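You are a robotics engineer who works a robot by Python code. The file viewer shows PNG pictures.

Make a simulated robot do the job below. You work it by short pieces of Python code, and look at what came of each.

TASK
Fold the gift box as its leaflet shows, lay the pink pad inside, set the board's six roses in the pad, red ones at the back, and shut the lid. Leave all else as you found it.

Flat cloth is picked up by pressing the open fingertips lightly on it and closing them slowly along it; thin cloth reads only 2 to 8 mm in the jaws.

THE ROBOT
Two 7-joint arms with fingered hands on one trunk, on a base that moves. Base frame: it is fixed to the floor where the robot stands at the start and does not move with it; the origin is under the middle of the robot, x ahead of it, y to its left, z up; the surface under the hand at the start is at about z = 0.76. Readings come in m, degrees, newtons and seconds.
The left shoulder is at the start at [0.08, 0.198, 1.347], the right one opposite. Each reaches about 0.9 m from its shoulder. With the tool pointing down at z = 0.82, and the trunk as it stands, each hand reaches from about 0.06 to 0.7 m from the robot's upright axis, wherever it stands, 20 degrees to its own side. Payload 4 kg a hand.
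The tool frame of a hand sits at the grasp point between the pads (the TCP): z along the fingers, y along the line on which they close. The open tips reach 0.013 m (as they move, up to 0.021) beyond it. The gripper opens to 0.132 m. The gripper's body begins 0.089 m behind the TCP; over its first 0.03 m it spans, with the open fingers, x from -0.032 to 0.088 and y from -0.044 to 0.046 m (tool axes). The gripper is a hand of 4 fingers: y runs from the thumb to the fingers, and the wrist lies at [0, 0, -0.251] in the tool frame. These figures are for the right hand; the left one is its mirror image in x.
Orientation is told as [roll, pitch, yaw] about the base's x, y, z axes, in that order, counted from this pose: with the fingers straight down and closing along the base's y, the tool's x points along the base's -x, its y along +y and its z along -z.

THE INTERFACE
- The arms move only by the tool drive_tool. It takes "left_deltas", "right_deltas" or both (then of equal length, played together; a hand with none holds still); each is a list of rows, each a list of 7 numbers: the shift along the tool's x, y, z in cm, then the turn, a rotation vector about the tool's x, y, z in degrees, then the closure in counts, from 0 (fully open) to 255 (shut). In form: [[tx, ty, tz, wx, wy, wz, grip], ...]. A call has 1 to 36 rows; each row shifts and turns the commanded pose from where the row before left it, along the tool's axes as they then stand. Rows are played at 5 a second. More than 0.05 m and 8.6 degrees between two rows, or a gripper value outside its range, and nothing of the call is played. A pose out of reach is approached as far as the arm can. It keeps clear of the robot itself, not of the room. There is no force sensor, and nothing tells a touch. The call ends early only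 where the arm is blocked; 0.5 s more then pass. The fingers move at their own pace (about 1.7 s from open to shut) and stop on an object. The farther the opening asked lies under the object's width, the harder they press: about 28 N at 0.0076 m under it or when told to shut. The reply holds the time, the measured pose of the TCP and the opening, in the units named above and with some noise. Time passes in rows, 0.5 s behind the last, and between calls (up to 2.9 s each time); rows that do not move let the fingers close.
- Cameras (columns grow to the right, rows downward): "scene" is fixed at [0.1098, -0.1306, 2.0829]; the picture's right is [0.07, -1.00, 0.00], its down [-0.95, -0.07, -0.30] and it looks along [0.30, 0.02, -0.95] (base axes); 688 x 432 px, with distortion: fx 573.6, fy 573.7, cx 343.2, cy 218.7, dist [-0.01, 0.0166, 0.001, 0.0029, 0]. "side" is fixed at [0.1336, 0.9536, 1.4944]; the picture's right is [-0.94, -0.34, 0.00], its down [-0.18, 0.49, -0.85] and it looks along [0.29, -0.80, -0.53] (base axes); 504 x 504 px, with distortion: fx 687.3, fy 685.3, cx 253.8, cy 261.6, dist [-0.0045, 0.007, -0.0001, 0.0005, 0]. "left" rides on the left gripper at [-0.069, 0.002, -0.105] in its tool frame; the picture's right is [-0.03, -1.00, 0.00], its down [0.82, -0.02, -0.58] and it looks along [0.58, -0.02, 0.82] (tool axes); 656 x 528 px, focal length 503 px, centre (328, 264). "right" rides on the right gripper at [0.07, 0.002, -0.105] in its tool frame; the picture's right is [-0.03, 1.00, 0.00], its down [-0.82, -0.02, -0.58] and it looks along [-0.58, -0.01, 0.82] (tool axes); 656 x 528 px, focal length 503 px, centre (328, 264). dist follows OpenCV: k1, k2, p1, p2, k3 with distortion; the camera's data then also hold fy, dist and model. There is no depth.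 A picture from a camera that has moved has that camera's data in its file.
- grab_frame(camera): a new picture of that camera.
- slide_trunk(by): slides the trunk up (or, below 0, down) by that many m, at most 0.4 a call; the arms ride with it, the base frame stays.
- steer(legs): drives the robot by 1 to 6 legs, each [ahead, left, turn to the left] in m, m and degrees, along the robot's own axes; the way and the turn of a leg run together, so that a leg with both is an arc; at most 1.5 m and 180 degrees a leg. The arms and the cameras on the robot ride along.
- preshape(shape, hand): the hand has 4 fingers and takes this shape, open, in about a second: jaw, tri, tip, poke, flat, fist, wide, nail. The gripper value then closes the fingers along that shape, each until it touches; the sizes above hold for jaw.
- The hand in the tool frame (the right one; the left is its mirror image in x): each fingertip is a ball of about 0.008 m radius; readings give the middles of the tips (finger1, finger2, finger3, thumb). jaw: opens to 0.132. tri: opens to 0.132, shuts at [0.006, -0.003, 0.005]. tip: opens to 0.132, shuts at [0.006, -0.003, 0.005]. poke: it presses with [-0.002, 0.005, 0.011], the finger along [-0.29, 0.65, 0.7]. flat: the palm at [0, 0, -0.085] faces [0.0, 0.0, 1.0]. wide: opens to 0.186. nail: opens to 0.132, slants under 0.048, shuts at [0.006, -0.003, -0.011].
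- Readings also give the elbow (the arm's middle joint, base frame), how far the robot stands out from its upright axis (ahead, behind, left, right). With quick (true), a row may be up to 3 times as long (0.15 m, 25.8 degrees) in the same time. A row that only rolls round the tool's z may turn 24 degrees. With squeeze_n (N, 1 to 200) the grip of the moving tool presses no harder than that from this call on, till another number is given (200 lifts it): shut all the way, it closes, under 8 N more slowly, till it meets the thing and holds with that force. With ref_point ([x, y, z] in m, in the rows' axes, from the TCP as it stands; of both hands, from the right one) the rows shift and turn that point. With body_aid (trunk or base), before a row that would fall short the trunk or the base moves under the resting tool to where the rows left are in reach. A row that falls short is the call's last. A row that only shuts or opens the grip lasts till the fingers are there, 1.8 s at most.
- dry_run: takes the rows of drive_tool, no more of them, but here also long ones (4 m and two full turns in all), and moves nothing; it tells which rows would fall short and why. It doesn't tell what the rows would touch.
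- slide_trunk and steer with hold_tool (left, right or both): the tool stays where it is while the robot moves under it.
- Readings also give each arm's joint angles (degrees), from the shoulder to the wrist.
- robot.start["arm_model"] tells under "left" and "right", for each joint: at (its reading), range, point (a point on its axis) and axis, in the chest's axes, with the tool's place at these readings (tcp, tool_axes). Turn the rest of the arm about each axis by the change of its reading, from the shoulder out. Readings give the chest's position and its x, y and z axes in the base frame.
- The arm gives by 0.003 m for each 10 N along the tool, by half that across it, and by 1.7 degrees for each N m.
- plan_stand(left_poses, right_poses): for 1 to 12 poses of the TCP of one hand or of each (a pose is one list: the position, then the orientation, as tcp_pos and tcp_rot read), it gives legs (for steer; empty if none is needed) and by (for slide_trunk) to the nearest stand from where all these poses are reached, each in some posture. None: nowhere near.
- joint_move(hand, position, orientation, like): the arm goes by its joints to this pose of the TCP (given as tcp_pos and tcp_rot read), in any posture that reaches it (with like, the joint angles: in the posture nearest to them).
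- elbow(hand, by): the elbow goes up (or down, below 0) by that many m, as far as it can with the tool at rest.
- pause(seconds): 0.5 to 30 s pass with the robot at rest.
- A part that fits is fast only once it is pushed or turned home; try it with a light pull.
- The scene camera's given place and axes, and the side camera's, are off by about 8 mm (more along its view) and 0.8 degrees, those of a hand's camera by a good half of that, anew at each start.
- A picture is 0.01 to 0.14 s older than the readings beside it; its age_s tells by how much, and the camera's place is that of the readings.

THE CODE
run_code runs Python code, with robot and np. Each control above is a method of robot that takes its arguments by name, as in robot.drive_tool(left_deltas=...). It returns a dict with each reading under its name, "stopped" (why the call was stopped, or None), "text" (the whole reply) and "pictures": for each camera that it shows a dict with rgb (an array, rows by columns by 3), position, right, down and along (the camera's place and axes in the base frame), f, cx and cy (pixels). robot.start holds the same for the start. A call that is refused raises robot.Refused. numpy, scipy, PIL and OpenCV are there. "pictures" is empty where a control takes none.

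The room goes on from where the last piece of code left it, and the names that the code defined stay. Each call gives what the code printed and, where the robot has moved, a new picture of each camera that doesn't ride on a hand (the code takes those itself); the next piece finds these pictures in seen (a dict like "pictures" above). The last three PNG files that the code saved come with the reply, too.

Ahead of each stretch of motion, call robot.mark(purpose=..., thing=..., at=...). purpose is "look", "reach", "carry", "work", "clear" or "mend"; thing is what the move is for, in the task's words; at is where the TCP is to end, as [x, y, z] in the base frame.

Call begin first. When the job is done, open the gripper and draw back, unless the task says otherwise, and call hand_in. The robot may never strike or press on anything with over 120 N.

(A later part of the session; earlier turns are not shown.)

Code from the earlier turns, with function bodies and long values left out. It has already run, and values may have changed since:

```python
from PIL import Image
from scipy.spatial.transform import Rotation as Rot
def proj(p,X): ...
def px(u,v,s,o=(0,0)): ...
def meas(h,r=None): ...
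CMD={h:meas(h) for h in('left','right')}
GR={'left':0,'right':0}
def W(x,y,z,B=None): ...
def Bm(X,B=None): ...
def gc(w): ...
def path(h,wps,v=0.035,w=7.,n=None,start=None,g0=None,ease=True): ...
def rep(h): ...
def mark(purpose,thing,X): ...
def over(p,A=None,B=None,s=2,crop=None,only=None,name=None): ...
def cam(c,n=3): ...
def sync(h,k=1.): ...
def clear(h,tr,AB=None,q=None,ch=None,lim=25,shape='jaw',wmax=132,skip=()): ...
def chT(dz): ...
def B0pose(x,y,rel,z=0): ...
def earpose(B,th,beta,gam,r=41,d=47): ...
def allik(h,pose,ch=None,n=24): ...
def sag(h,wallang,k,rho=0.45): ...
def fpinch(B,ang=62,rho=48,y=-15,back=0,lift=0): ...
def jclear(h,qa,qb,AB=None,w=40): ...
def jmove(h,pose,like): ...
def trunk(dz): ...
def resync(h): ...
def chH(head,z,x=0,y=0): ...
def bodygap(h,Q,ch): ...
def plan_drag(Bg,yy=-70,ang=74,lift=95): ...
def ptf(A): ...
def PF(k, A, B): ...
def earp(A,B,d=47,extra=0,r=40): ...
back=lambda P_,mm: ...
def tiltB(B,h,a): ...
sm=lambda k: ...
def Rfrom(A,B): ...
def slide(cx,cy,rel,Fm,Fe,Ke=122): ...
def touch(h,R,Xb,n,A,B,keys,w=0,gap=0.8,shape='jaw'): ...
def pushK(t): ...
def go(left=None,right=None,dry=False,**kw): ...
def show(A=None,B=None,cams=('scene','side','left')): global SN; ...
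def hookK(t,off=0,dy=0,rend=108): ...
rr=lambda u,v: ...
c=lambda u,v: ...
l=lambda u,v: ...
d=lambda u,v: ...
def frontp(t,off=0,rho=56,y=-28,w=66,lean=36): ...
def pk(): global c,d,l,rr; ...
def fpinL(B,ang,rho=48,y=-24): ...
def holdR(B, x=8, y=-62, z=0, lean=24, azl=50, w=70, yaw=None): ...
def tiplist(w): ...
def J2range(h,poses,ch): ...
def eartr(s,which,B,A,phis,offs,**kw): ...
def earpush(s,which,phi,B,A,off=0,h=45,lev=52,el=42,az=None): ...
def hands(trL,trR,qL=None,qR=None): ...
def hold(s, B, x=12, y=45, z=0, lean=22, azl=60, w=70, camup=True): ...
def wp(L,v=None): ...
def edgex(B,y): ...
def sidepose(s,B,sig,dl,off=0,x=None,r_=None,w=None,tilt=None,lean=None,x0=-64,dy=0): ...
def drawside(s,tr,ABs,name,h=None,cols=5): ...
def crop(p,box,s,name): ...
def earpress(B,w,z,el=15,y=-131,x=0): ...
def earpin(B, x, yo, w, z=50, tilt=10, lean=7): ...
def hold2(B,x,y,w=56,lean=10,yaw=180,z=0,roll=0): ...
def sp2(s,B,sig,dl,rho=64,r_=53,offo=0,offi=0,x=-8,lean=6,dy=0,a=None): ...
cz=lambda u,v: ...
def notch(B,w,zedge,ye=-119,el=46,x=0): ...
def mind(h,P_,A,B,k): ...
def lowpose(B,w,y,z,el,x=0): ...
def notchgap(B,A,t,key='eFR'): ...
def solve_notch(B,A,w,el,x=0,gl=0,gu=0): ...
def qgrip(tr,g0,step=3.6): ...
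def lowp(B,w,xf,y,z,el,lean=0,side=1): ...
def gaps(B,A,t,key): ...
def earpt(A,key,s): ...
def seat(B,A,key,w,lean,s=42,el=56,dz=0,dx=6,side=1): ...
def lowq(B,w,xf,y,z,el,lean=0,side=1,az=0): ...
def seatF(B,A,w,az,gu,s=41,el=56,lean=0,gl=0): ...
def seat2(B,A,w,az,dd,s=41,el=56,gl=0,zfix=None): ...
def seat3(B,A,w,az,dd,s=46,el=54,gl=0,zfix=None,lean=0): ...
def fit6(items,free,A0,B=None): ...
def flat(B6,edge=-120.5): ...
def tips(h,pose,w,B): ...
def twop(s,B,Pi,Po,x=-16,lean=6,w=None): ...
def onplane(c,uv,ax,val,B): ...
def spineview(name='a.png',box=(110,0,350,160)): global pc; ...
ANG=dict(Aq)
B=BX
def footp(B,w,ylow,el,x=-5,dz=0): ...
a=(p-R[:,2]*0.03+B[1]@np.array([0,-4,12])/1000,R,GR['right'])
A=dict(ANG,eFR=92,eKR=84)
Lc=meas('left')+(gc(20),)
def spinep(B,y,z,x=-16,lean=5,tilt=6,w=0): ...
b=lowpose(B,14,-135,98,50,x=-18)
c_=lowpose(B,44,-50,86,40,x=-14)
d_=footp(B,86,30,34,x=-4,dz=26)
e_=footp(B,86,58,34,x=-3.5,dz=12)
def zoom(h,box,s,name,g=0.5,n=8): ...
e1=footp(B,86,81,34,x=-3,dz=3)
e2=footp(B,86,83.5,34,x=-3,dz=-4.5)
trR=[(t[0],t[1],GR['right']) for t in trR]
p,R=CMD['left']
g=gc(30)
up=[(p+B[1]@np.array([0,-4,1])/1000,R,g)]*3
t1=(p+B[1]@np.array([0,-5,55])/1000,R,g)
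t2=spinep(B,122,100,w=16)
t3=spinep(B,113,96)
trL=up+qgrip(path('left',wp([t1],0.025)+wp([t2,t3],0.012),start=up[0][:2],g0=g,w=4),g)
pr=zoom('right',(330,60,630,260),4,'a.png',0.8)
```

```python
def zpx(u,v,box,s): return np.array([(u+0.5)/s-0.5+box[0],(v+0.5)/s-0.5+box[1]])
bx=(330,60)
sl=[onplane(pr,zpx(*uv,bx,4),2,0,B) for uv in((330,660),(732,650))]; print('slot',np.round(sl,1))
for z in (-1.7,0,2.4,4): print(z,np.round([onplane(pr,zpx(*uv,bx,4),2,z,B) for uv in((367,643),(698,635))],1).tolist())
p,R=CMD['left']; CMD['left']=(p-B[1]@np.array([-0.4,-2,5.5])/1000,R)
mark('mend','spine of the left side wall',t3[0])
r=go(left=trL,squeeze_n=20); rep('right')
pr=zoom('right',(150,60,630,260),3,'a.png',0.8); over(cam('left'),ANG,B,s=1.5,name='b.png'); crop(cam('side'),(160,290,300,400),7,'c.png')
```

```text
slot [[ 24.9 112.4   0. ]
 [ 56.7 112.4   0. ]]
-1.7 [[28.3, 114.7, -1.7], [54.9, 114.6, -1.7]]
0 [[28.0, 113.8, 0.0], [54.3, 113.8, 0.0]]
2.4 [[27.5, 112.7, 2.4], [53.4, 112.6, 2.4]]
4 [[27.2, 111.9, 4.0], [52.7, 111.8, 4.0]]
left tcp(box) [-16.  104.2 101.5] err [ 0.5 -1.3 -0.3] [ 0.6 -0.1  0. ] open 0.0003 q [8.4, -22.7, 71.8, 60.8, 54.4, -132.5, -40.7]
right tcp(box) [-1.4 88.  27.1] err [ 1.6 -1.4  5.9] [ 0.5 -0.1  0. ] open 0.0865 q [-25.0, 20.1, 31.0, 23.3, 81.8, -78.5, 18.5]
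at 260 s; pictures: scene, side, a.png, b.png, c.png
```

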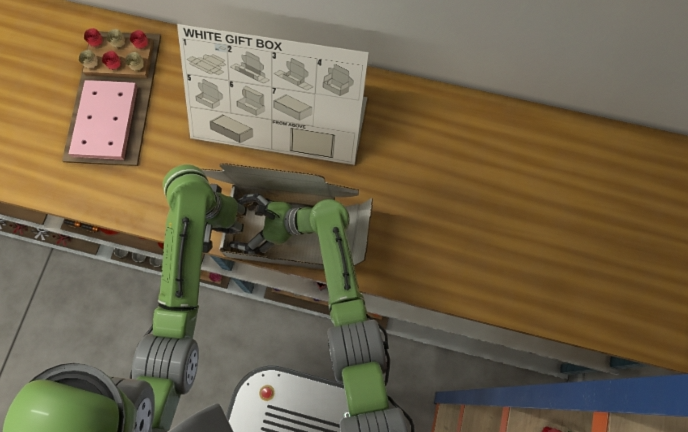

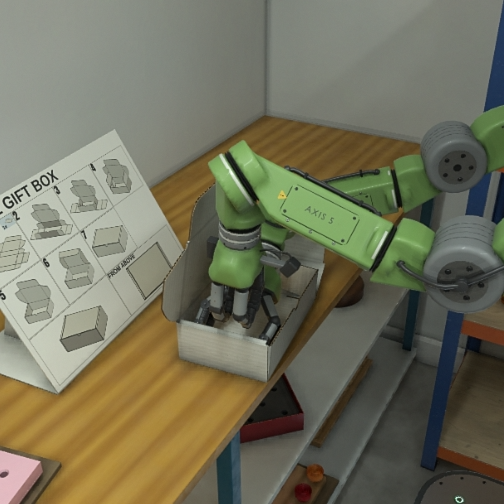

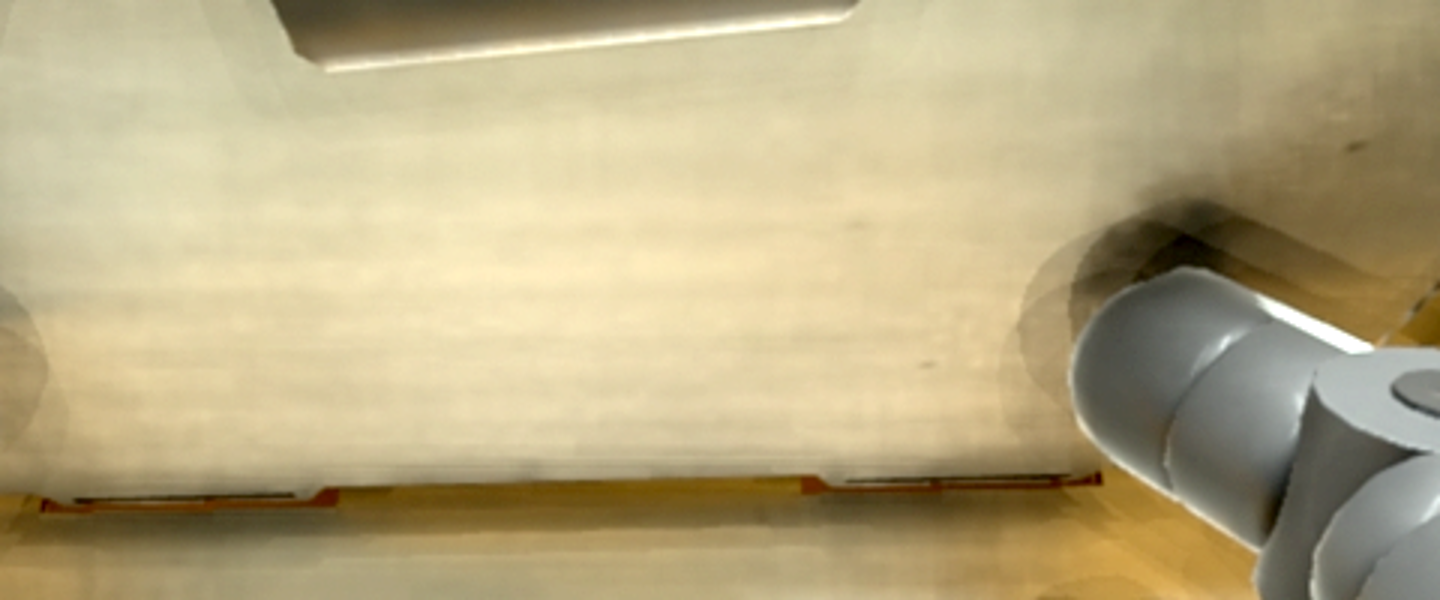

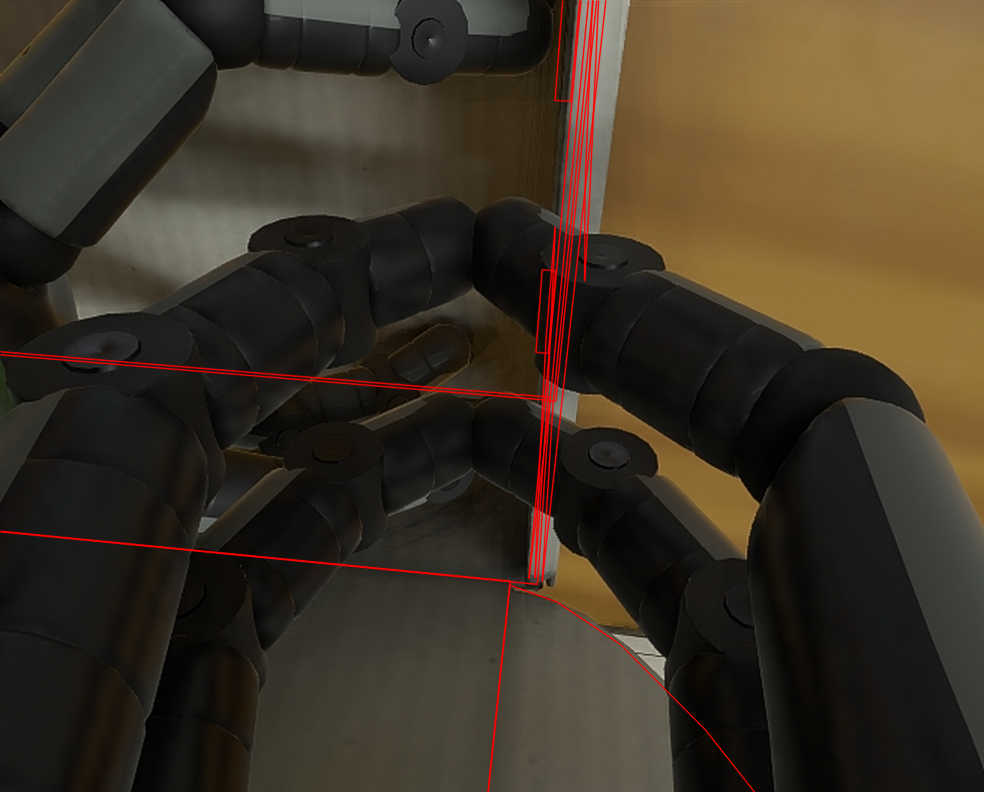

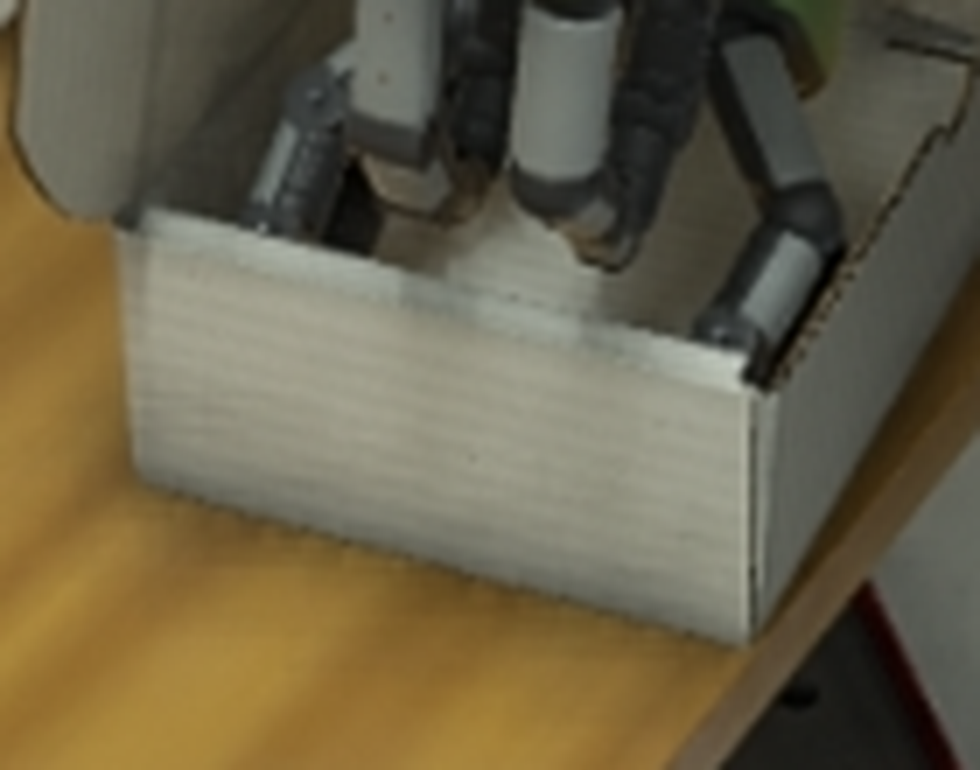

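```python
bx=(150,60)
print('slots',np.round([onplane(pr,zpx(*uv,bx,3),2,0,B) for uv in((41,513),(338,505),(802,493),(1103,484))],1).tolist())
for z in (-1.7,0,2.4,4): print(z,np.round([onplane(pr,zpx(*uv,bx,3),2,z,B) for uv in((66,503),(311,497),(829,485),(1079,478))],1).tolist())
pl=zoom('left',(300,0,460,110),8,'a.png',0.6)
pl=zoom('left',(310,340,410,420),10,'b.png',0.6)
pr=zoom('right',(400,195,540,240),10,'c.png',0.8)
for uv in((568,10),(629,10),(527,575),(557,575)): print([onplane(pl,px(*uv,1.5),2,z,B).round(1).tolist() for z in (74,77)])
```

```text
slots [[-53.9, 111.9, 0.0], [-22.3, 111.9, 0.0], [26.9, 112.0, 0.0], [58.7, 112.1, 0.0]]
-1.7 [[-52.0, 113.8, -1.7], [-25.5, 113.8, -1.7], [30.2, 113.7, -1.7], [56.9, 113.7, -1.7]]
0 [[-51.4, 113.0, 0.0], [-25.2, 113.0, 0.0], [29.8, 112.8, 0.0], [56.2, 112.9, 0.0]]
2.4 [[-50.5, 111.8, 2.4], [-24.7, 111.8, 2.4], [29.4, 111.7, 2.4], [55.3, 111.7, 2.4]]
4 [[-49.9, 111.0, 4.0], [-24.5, 111.0, 4.0], [29.0, 110.9, 4.0], [54.7, 111.0, 4.0]]
[[-63.5, 114.3, 74.0], [-64.3, 114.3, 77.0]]
[[-64.0, 123.3, 74.0], [-64.7, 123.1, 77.0]]
[[75.1, 115.6, 74.0], [71.0, 115.5, 77.0]]
[[73.8, 123.5, 74.0], [69.8, 123.3, 77.0]]
at 260 s; pictures: a.png, b.png, c.png
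```

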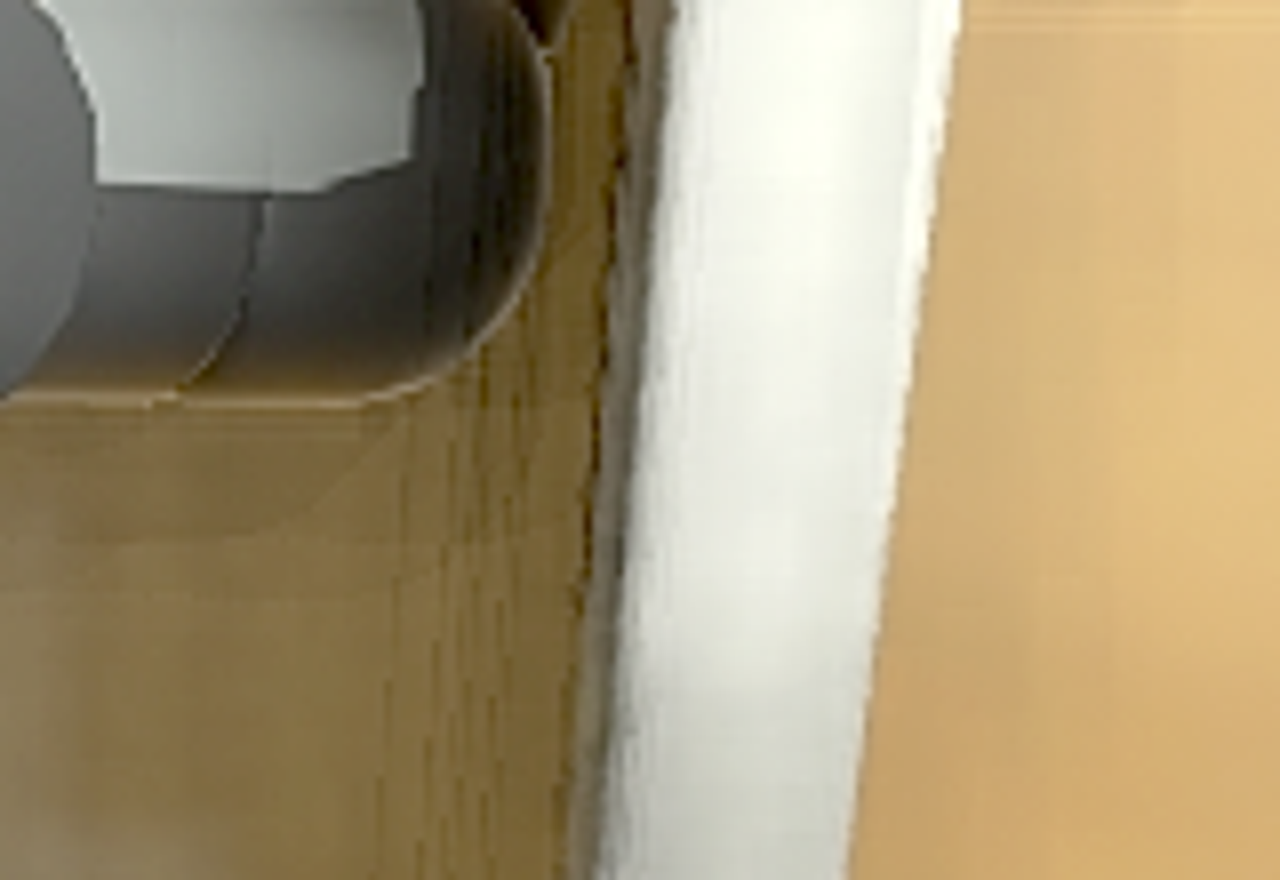

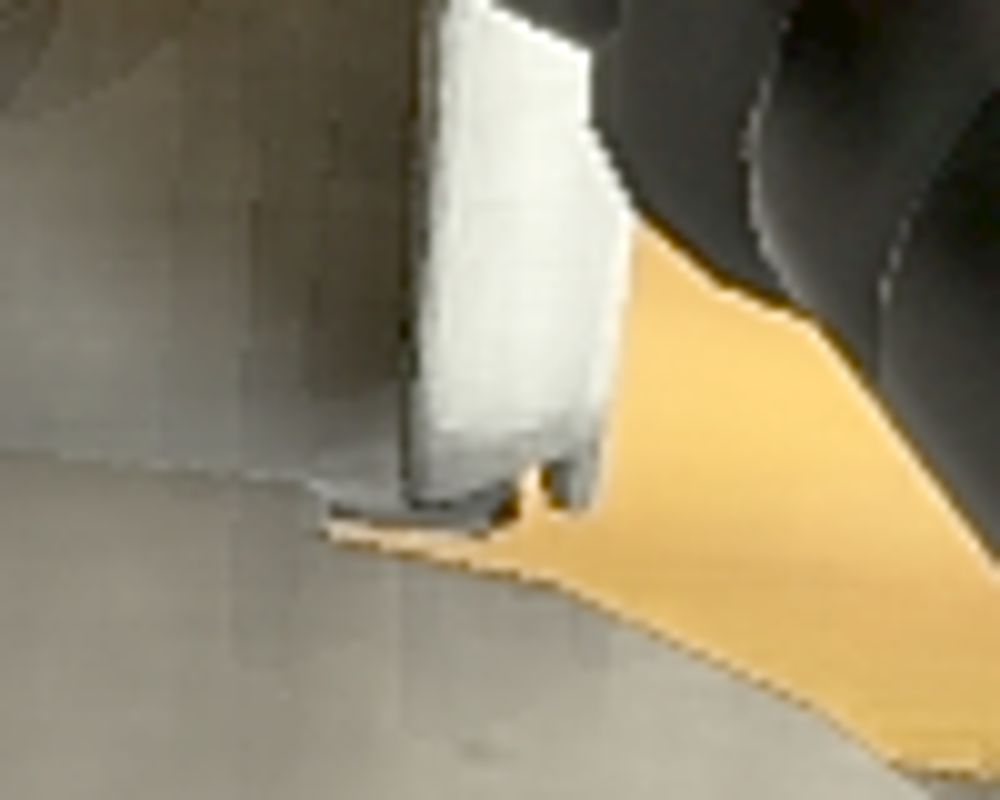

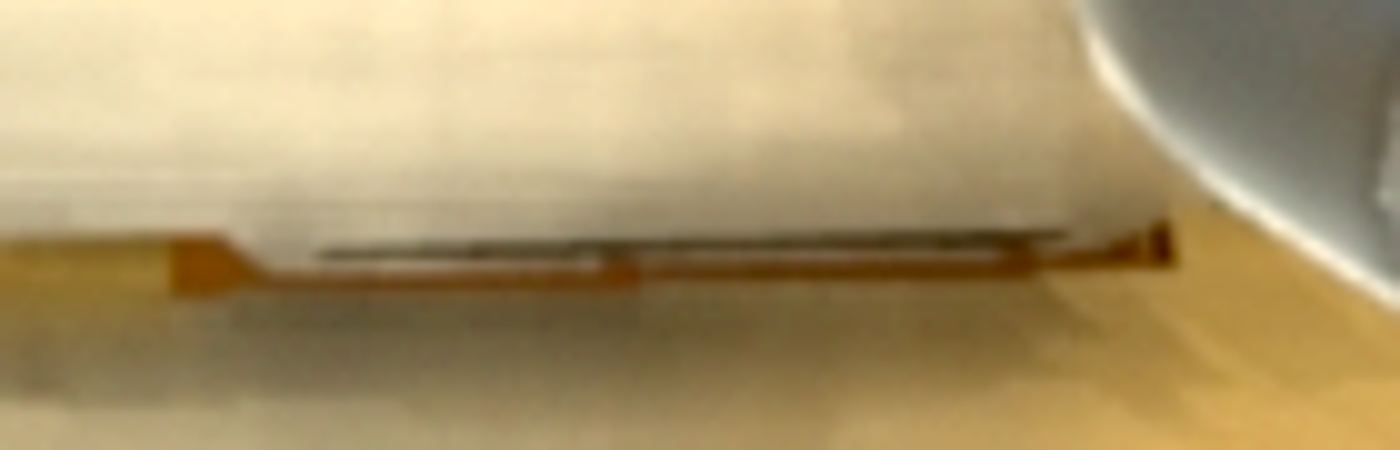

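```python
sync('left')
L=[spinep(B,115,87),spinep(B,115,77)]
trL=path('left',wp(L[:1],0.006)+wp(L[1:],0.003)); trL=[(t[0],t[1],255.) for t in trL]
mark('work','spine of the left side wall',L[-1][0])
r=go(left=trL); rep('right')
pr=zoom('right',(400,195,540,240),10,'c.png',0.8); over(cam('left'),ANG,B,s=1.5,name='b.png'); pr=zoom('right',(150,60,630,260),3,'a.png',0.8)
```

```text
left tcp(box) [-18.1 108.   87. ] err [-1.7  0.4  4.2] [0.6 0.1 0.1] open 0.0003 q [9.0, -21.9, 69.0, 61.1, 52.5, -129.7, -43.3]
right tcp(box) [-1.7 88.  27.1] err [ 1.3 -1.4  5.9] [0.5 0.  0.1] open 0.086 q [-25.1, 20.4, 30.7, 23.1, 81.9, -78.5, 18.4]
at 262 s; pictures: scene, side, c.png, b.png, a.png
```

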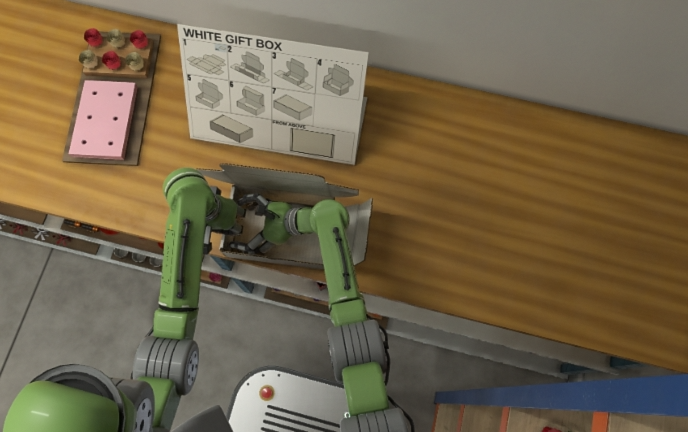

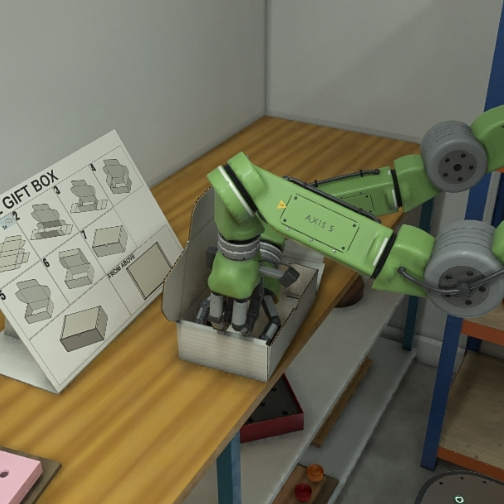

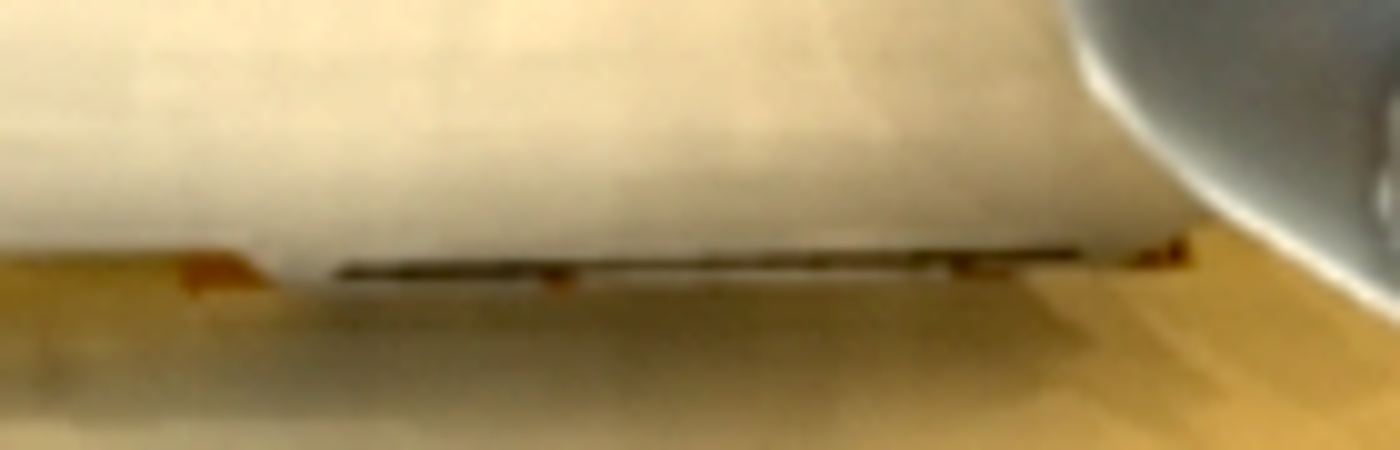

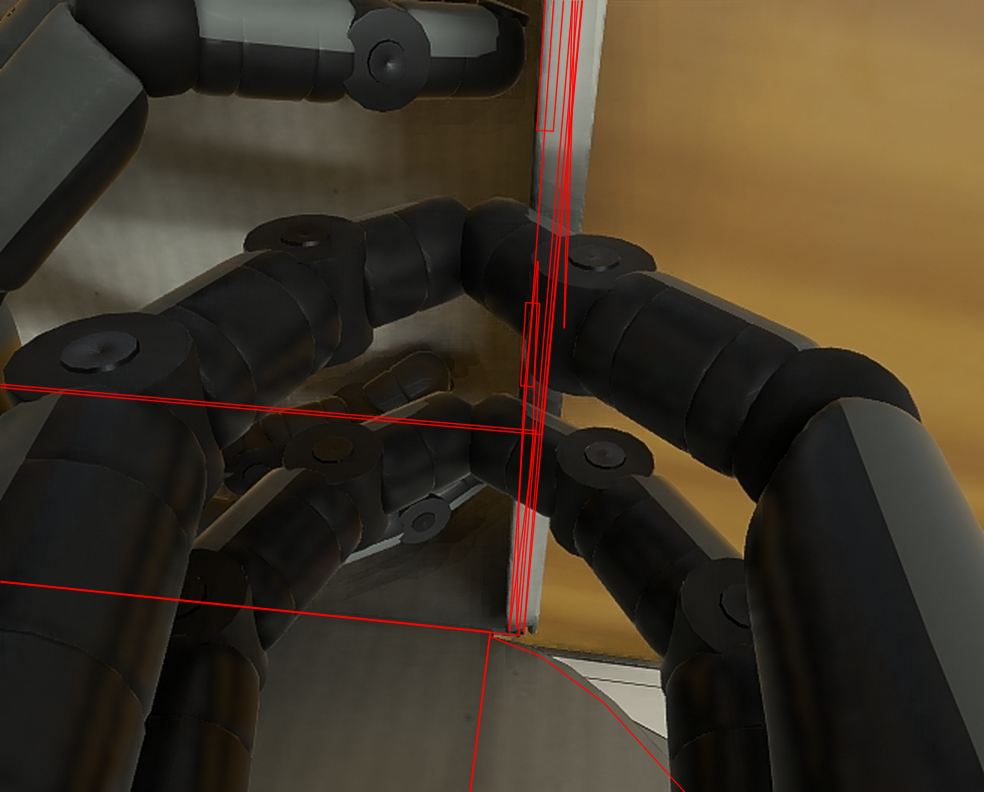

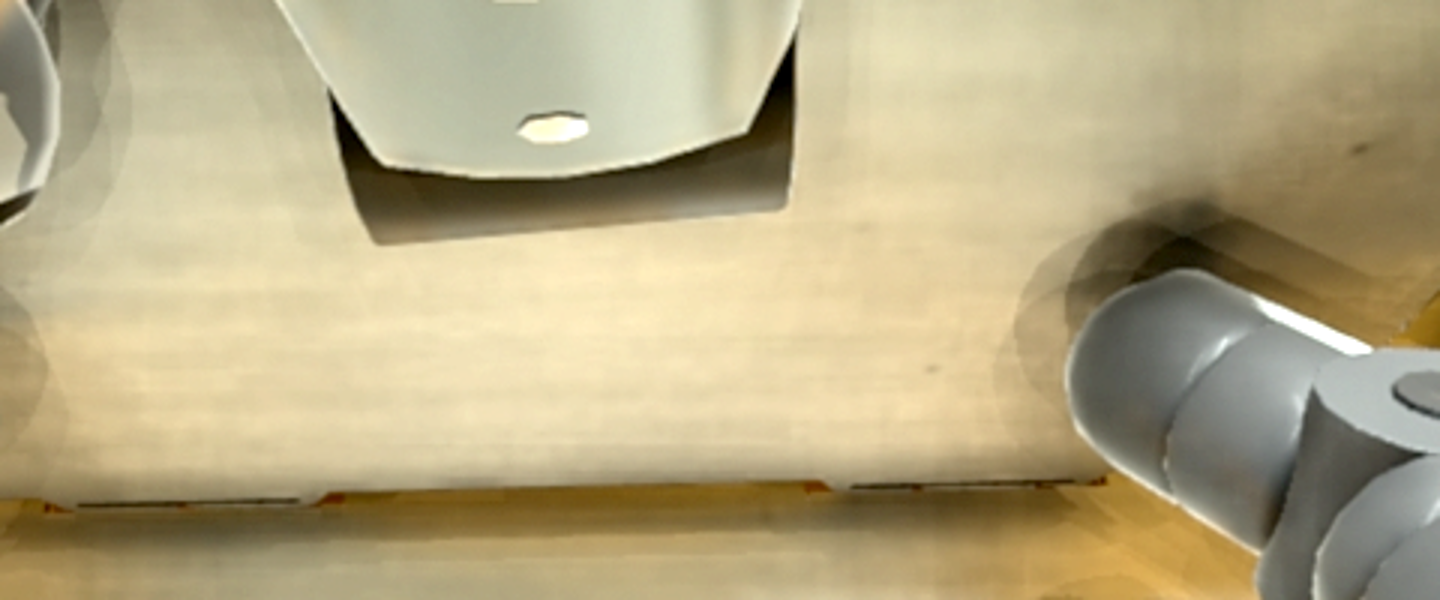

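```python
p,R=CMD['left']
trL=[(p+B[1]@np.array([0,0.3*(i+1),-2.4*(i+1)])/1000,R,255.) for i in range(3)]
r=go(left=trL)
pr=zoom('right',(400,195,540,240),10,'a.png',0.8)
trL=[(p+B[1]@np.array([0,2,z])/1000,R,255.) for z in (0,10,18)]
mark('clear','spine of the left side wall',trL[-1][0])
r=go(left=trL); rep('right')
pr=zoom('right',(400,195,540,240),10,'b.png',0.8); over(cam('left'),ANG,B,s=1.5,name='c.png');
```

```text
left tcp(box) [-16.6 105.9  81.7] err [-0.2 -2.6  6.1] [ 0.6 -0.5  0.1] open 0.0003 q [8.8, -21.9, 68.0, 61.5, 51.6, -128.3, -44.1]
left tcp(box) [-18.6 110.1 101.6] err [-2.2  0.6  0.8] [ 0.6 -0.1  0.1] open 0.0003 q [9.2, -23.1, 72.0, 60.9, 54.3, -132.3, -41.6]
right tcp(box) [-0.9 89.2 28.7] err [ 2.1 -0.2  7.5] [ 0.4 -0.1 -0.3] open 0.0859 q [-25.1, 20.2, 30.9, 23.2, 81.9, -78.4, 18.4]
at 264 s; pictures: scene, side, a.png, b.png, c.png
```

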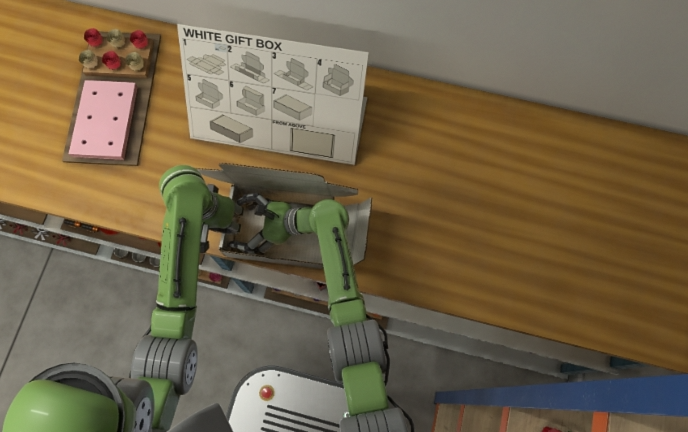

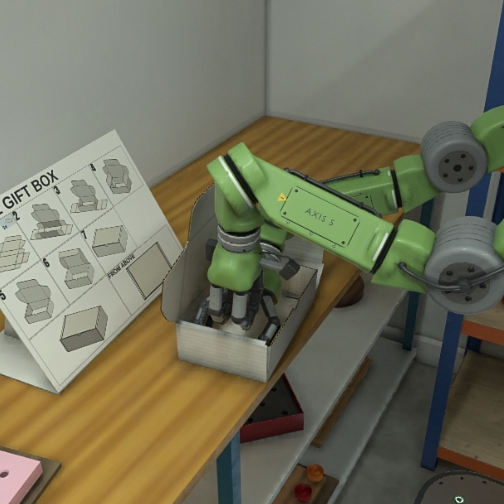

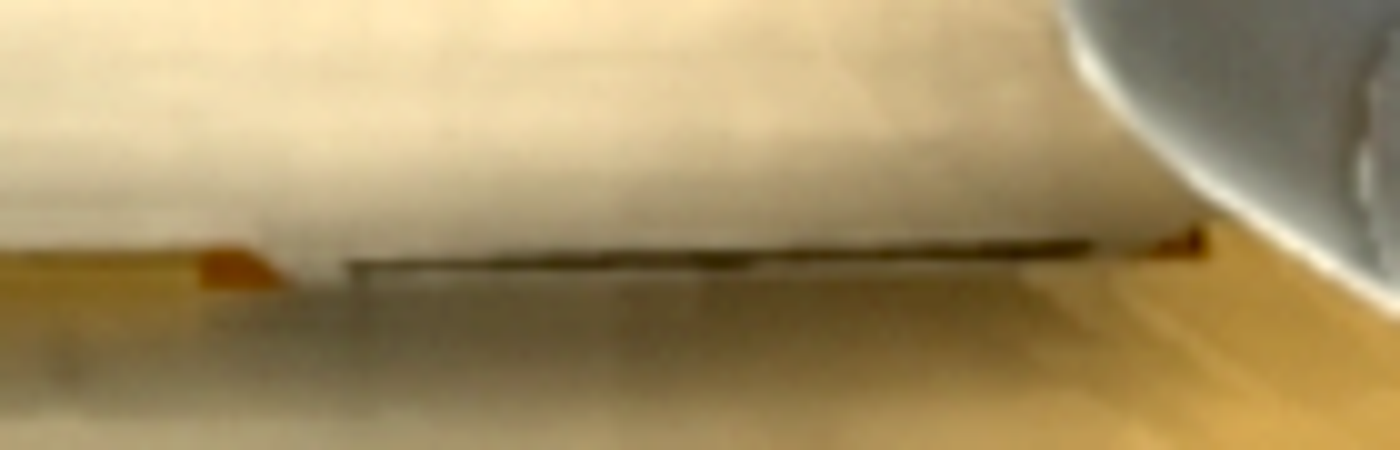

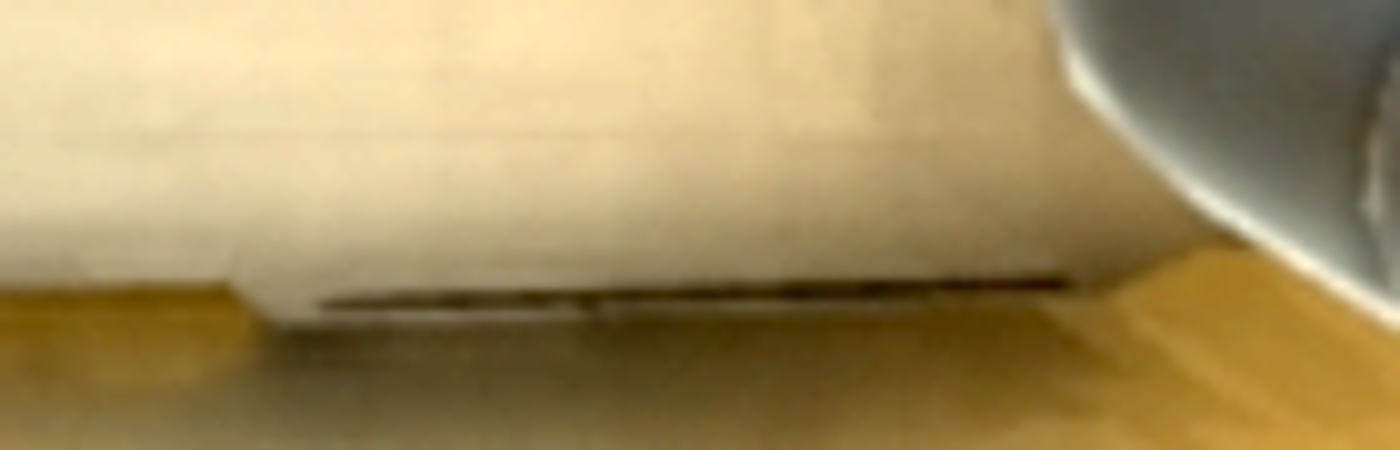

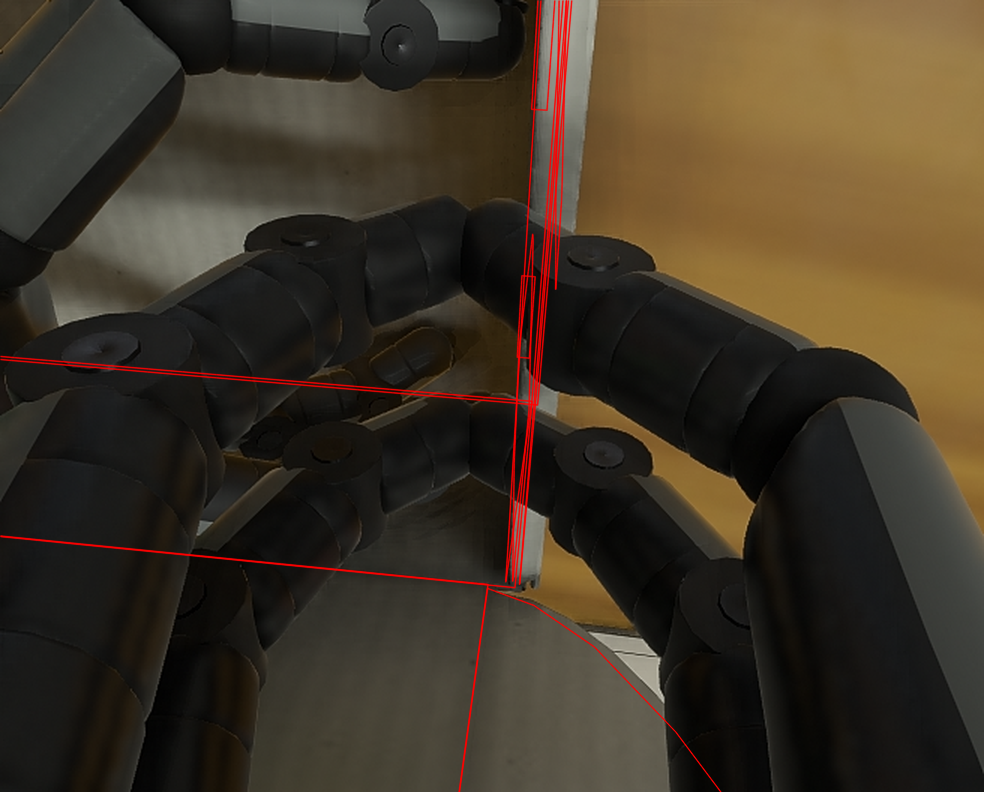

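```python
def pivot(pose,X,axis,deg):
    Rr=Rot.from_rotvec(np.radians(deg)*np.asarray(axis)).as_matrix(); return (X+Rr@(pose[0]-X),Rr@pose[1])
pm=meas('right'); lo=18 if pm[1][2,0]<0 else -18; Xl=pm[0]+pm[1]@np.array([lo,0,5])/1000; print('low ball',Bm(Xl),'up ball',Bm(pm[0]+pm[1]@np.array([-lo,0,5])/1000))
def rpiv(deg,dy=0):
    c=CMD['right']; X=c[0]+c[1]@np.array([lo,0,5])/1000
    tr=[]
    for s in (0.5,1):
        q=pivot(c,X,-B[1][:,0],deg*s); tr.append((q[0]+B[1]@np.array([0,dy*s,0])/1000,q[1],GR['right']))
    return tr
trR=rpiv(3,0.5); print('up ball cmd',Bm(trR[-1][0]+trR[-1][1]@np.array([-lo,0,5])/1000),Bm(CMD['right'][0]+CMD['right'][1]@np.array([-lo,0,5])/1000))
print(hands([meas('left')+(255.,)],[(trR[-1][0]+[0,0,0.006],trR[-1][1],GR['right'])]))
mark('work','left inner flap of the gift box',trR[-1][0])
r=go(right=trR)
pr=zoom('right',(400,205,540,255),10,'a.png',0.8); pr=zoom('right',(150,100,630,280),3,'b.png',0.8); over(cam('left'),ANG,B,s=1.5,name='c.png');
```

```text
low ball [-0.9 83.4 10.9] up ball [ -0.8 103.4  40.9]
up ball cmd [ -3.  105.7  32.3] [ -3.  103.6  33.3]
(5, 0, 'fing', 'cam')
right tcp(box) [-0.  90.6 27.8] err [ 3.  -0.3  6.9] [ 0.6 -0.2 -0.3] open 0.0863 q [-26.0, 19.1, 33.2, 23.6, 78.2, -78.0, 21.4]
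at 265 s; pictures: scene, side, a.png, b.png, c.png
```

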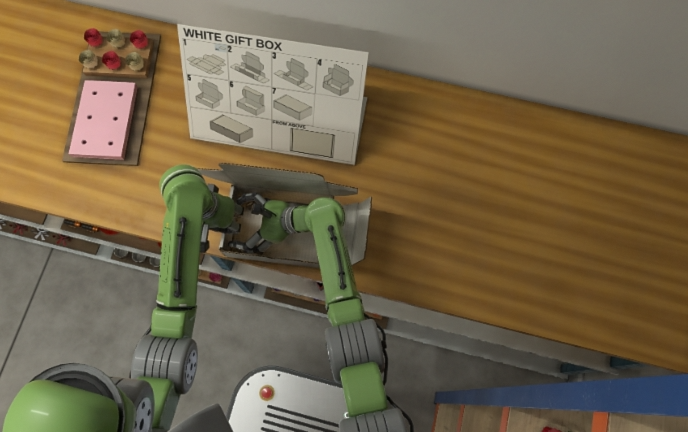

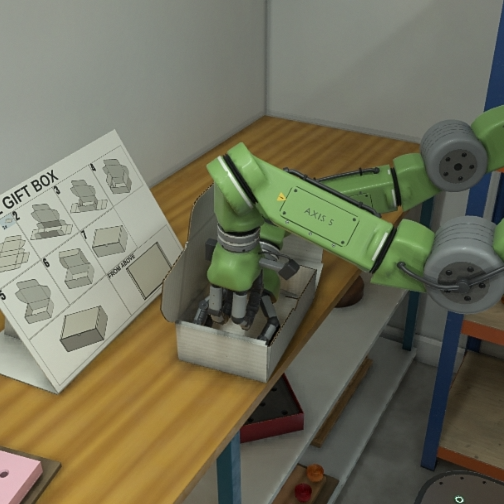

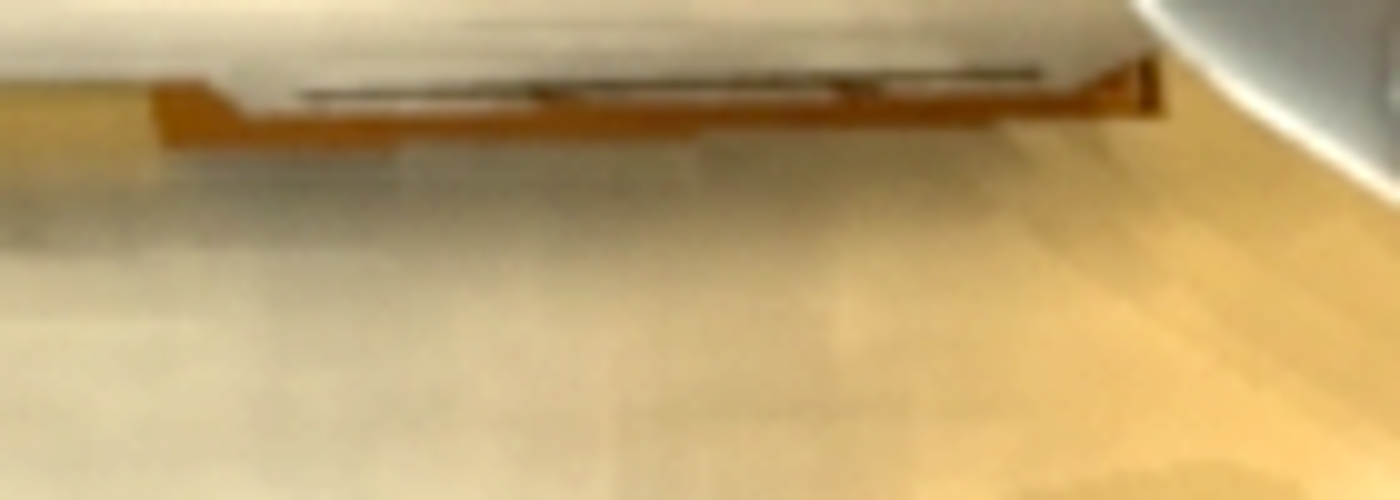

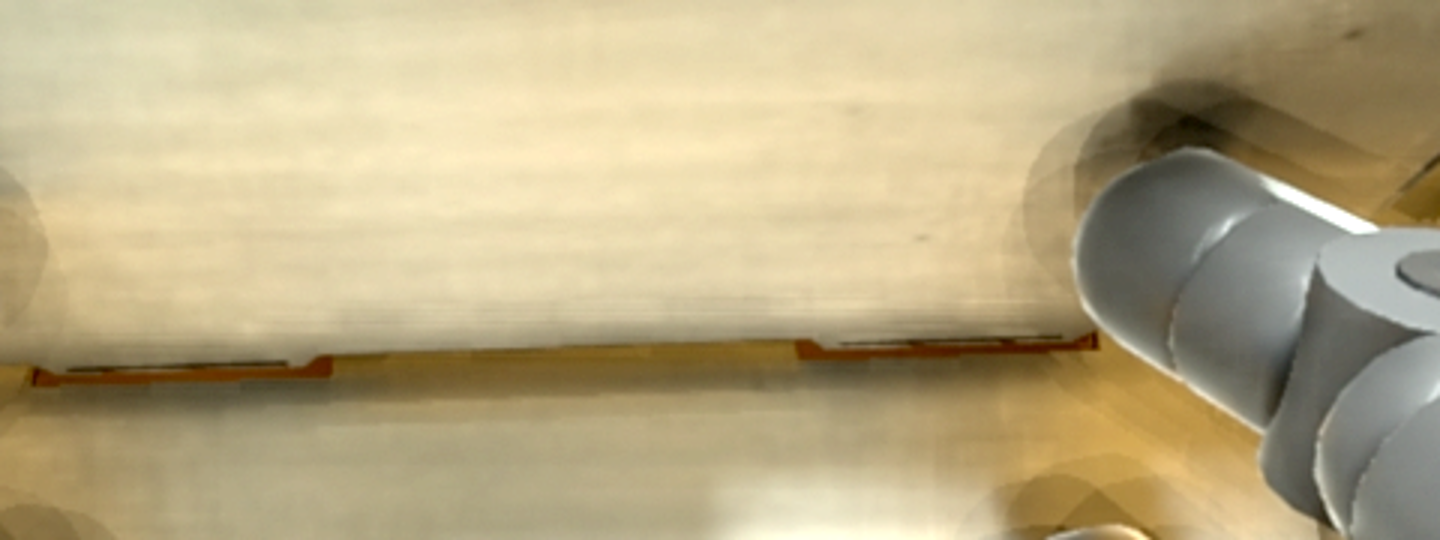

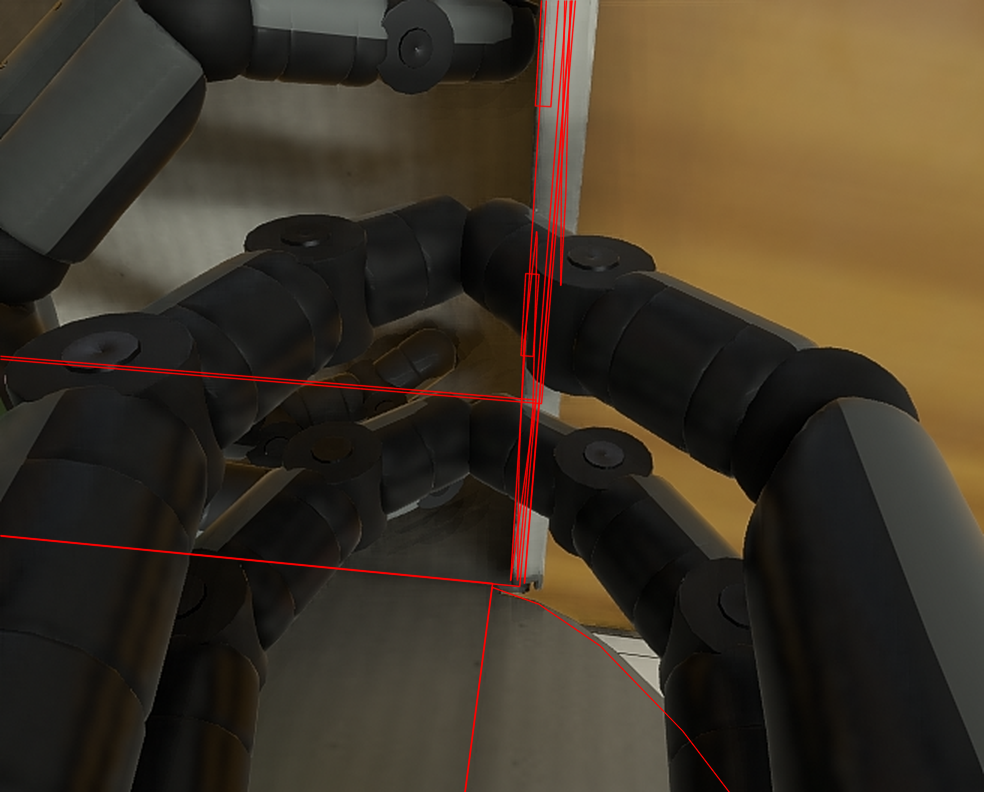

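```python
pl=cam('left',3)
for uv in((545,10),(598,10),(512,578),(544,578)): print([onplane(pl,px(*uv,1.5),2,z,B).round(1).tolist() for z in (74.5,)])
sync('left')
L=[spinep(B,117.5,87,tilt=7),spinep(B,117.5,76,tilt=7)]
trL=path('left',wp(L[:1],0.006)+wp(L[1:],0.003)); trL=[(t[0],t[1],255.) for t in trL]
trR=rpiv(0.7,0.1)[1:]
print(hands(trL,[(trR[-1][0]+[0,0,0.007],trR[-1][1],GR['right'])]))
mark('work','spine of the left side wall',L[-1][0])
r=go(left=trL,right=trR)
pr=zoom('right',(400,195,540,245),10,'a.png',0.8); pr=zoom('right',(150,100,630,280),3,'b.png',0.8); over(cam('left'),ANG,B,s=1.5,name='c.png');
```

```text
[[-65.0, 115.9, 74.5]]
[[-65.4, 123.8, 74.5]]
[[74.6, 116.4, 74.5]]
[[73.3, 124.9, 74.5]]
(4, 0, 'fing', 'cam')
left tcp(box) [-17.  108.7  85.6] err [-0.5 -1.5  3.7] [ 0.1 -0.   0.1] open 0.0003 q [10.1, -21.8, 69.0, 60.5, 53.7, -129.1, -44.3]
right tcp(box) [ 0.1 90.6 27.8] err [ 3.1 -0.6  7. ] [ 0.5  0.1 -0. ] open 0.086 q [-26.2, 19.9, 32.9, 23.0, 77.5, -78.3, 22.1]
at 267 s; pictures: scene, side, a.png, b.png, c.png
```

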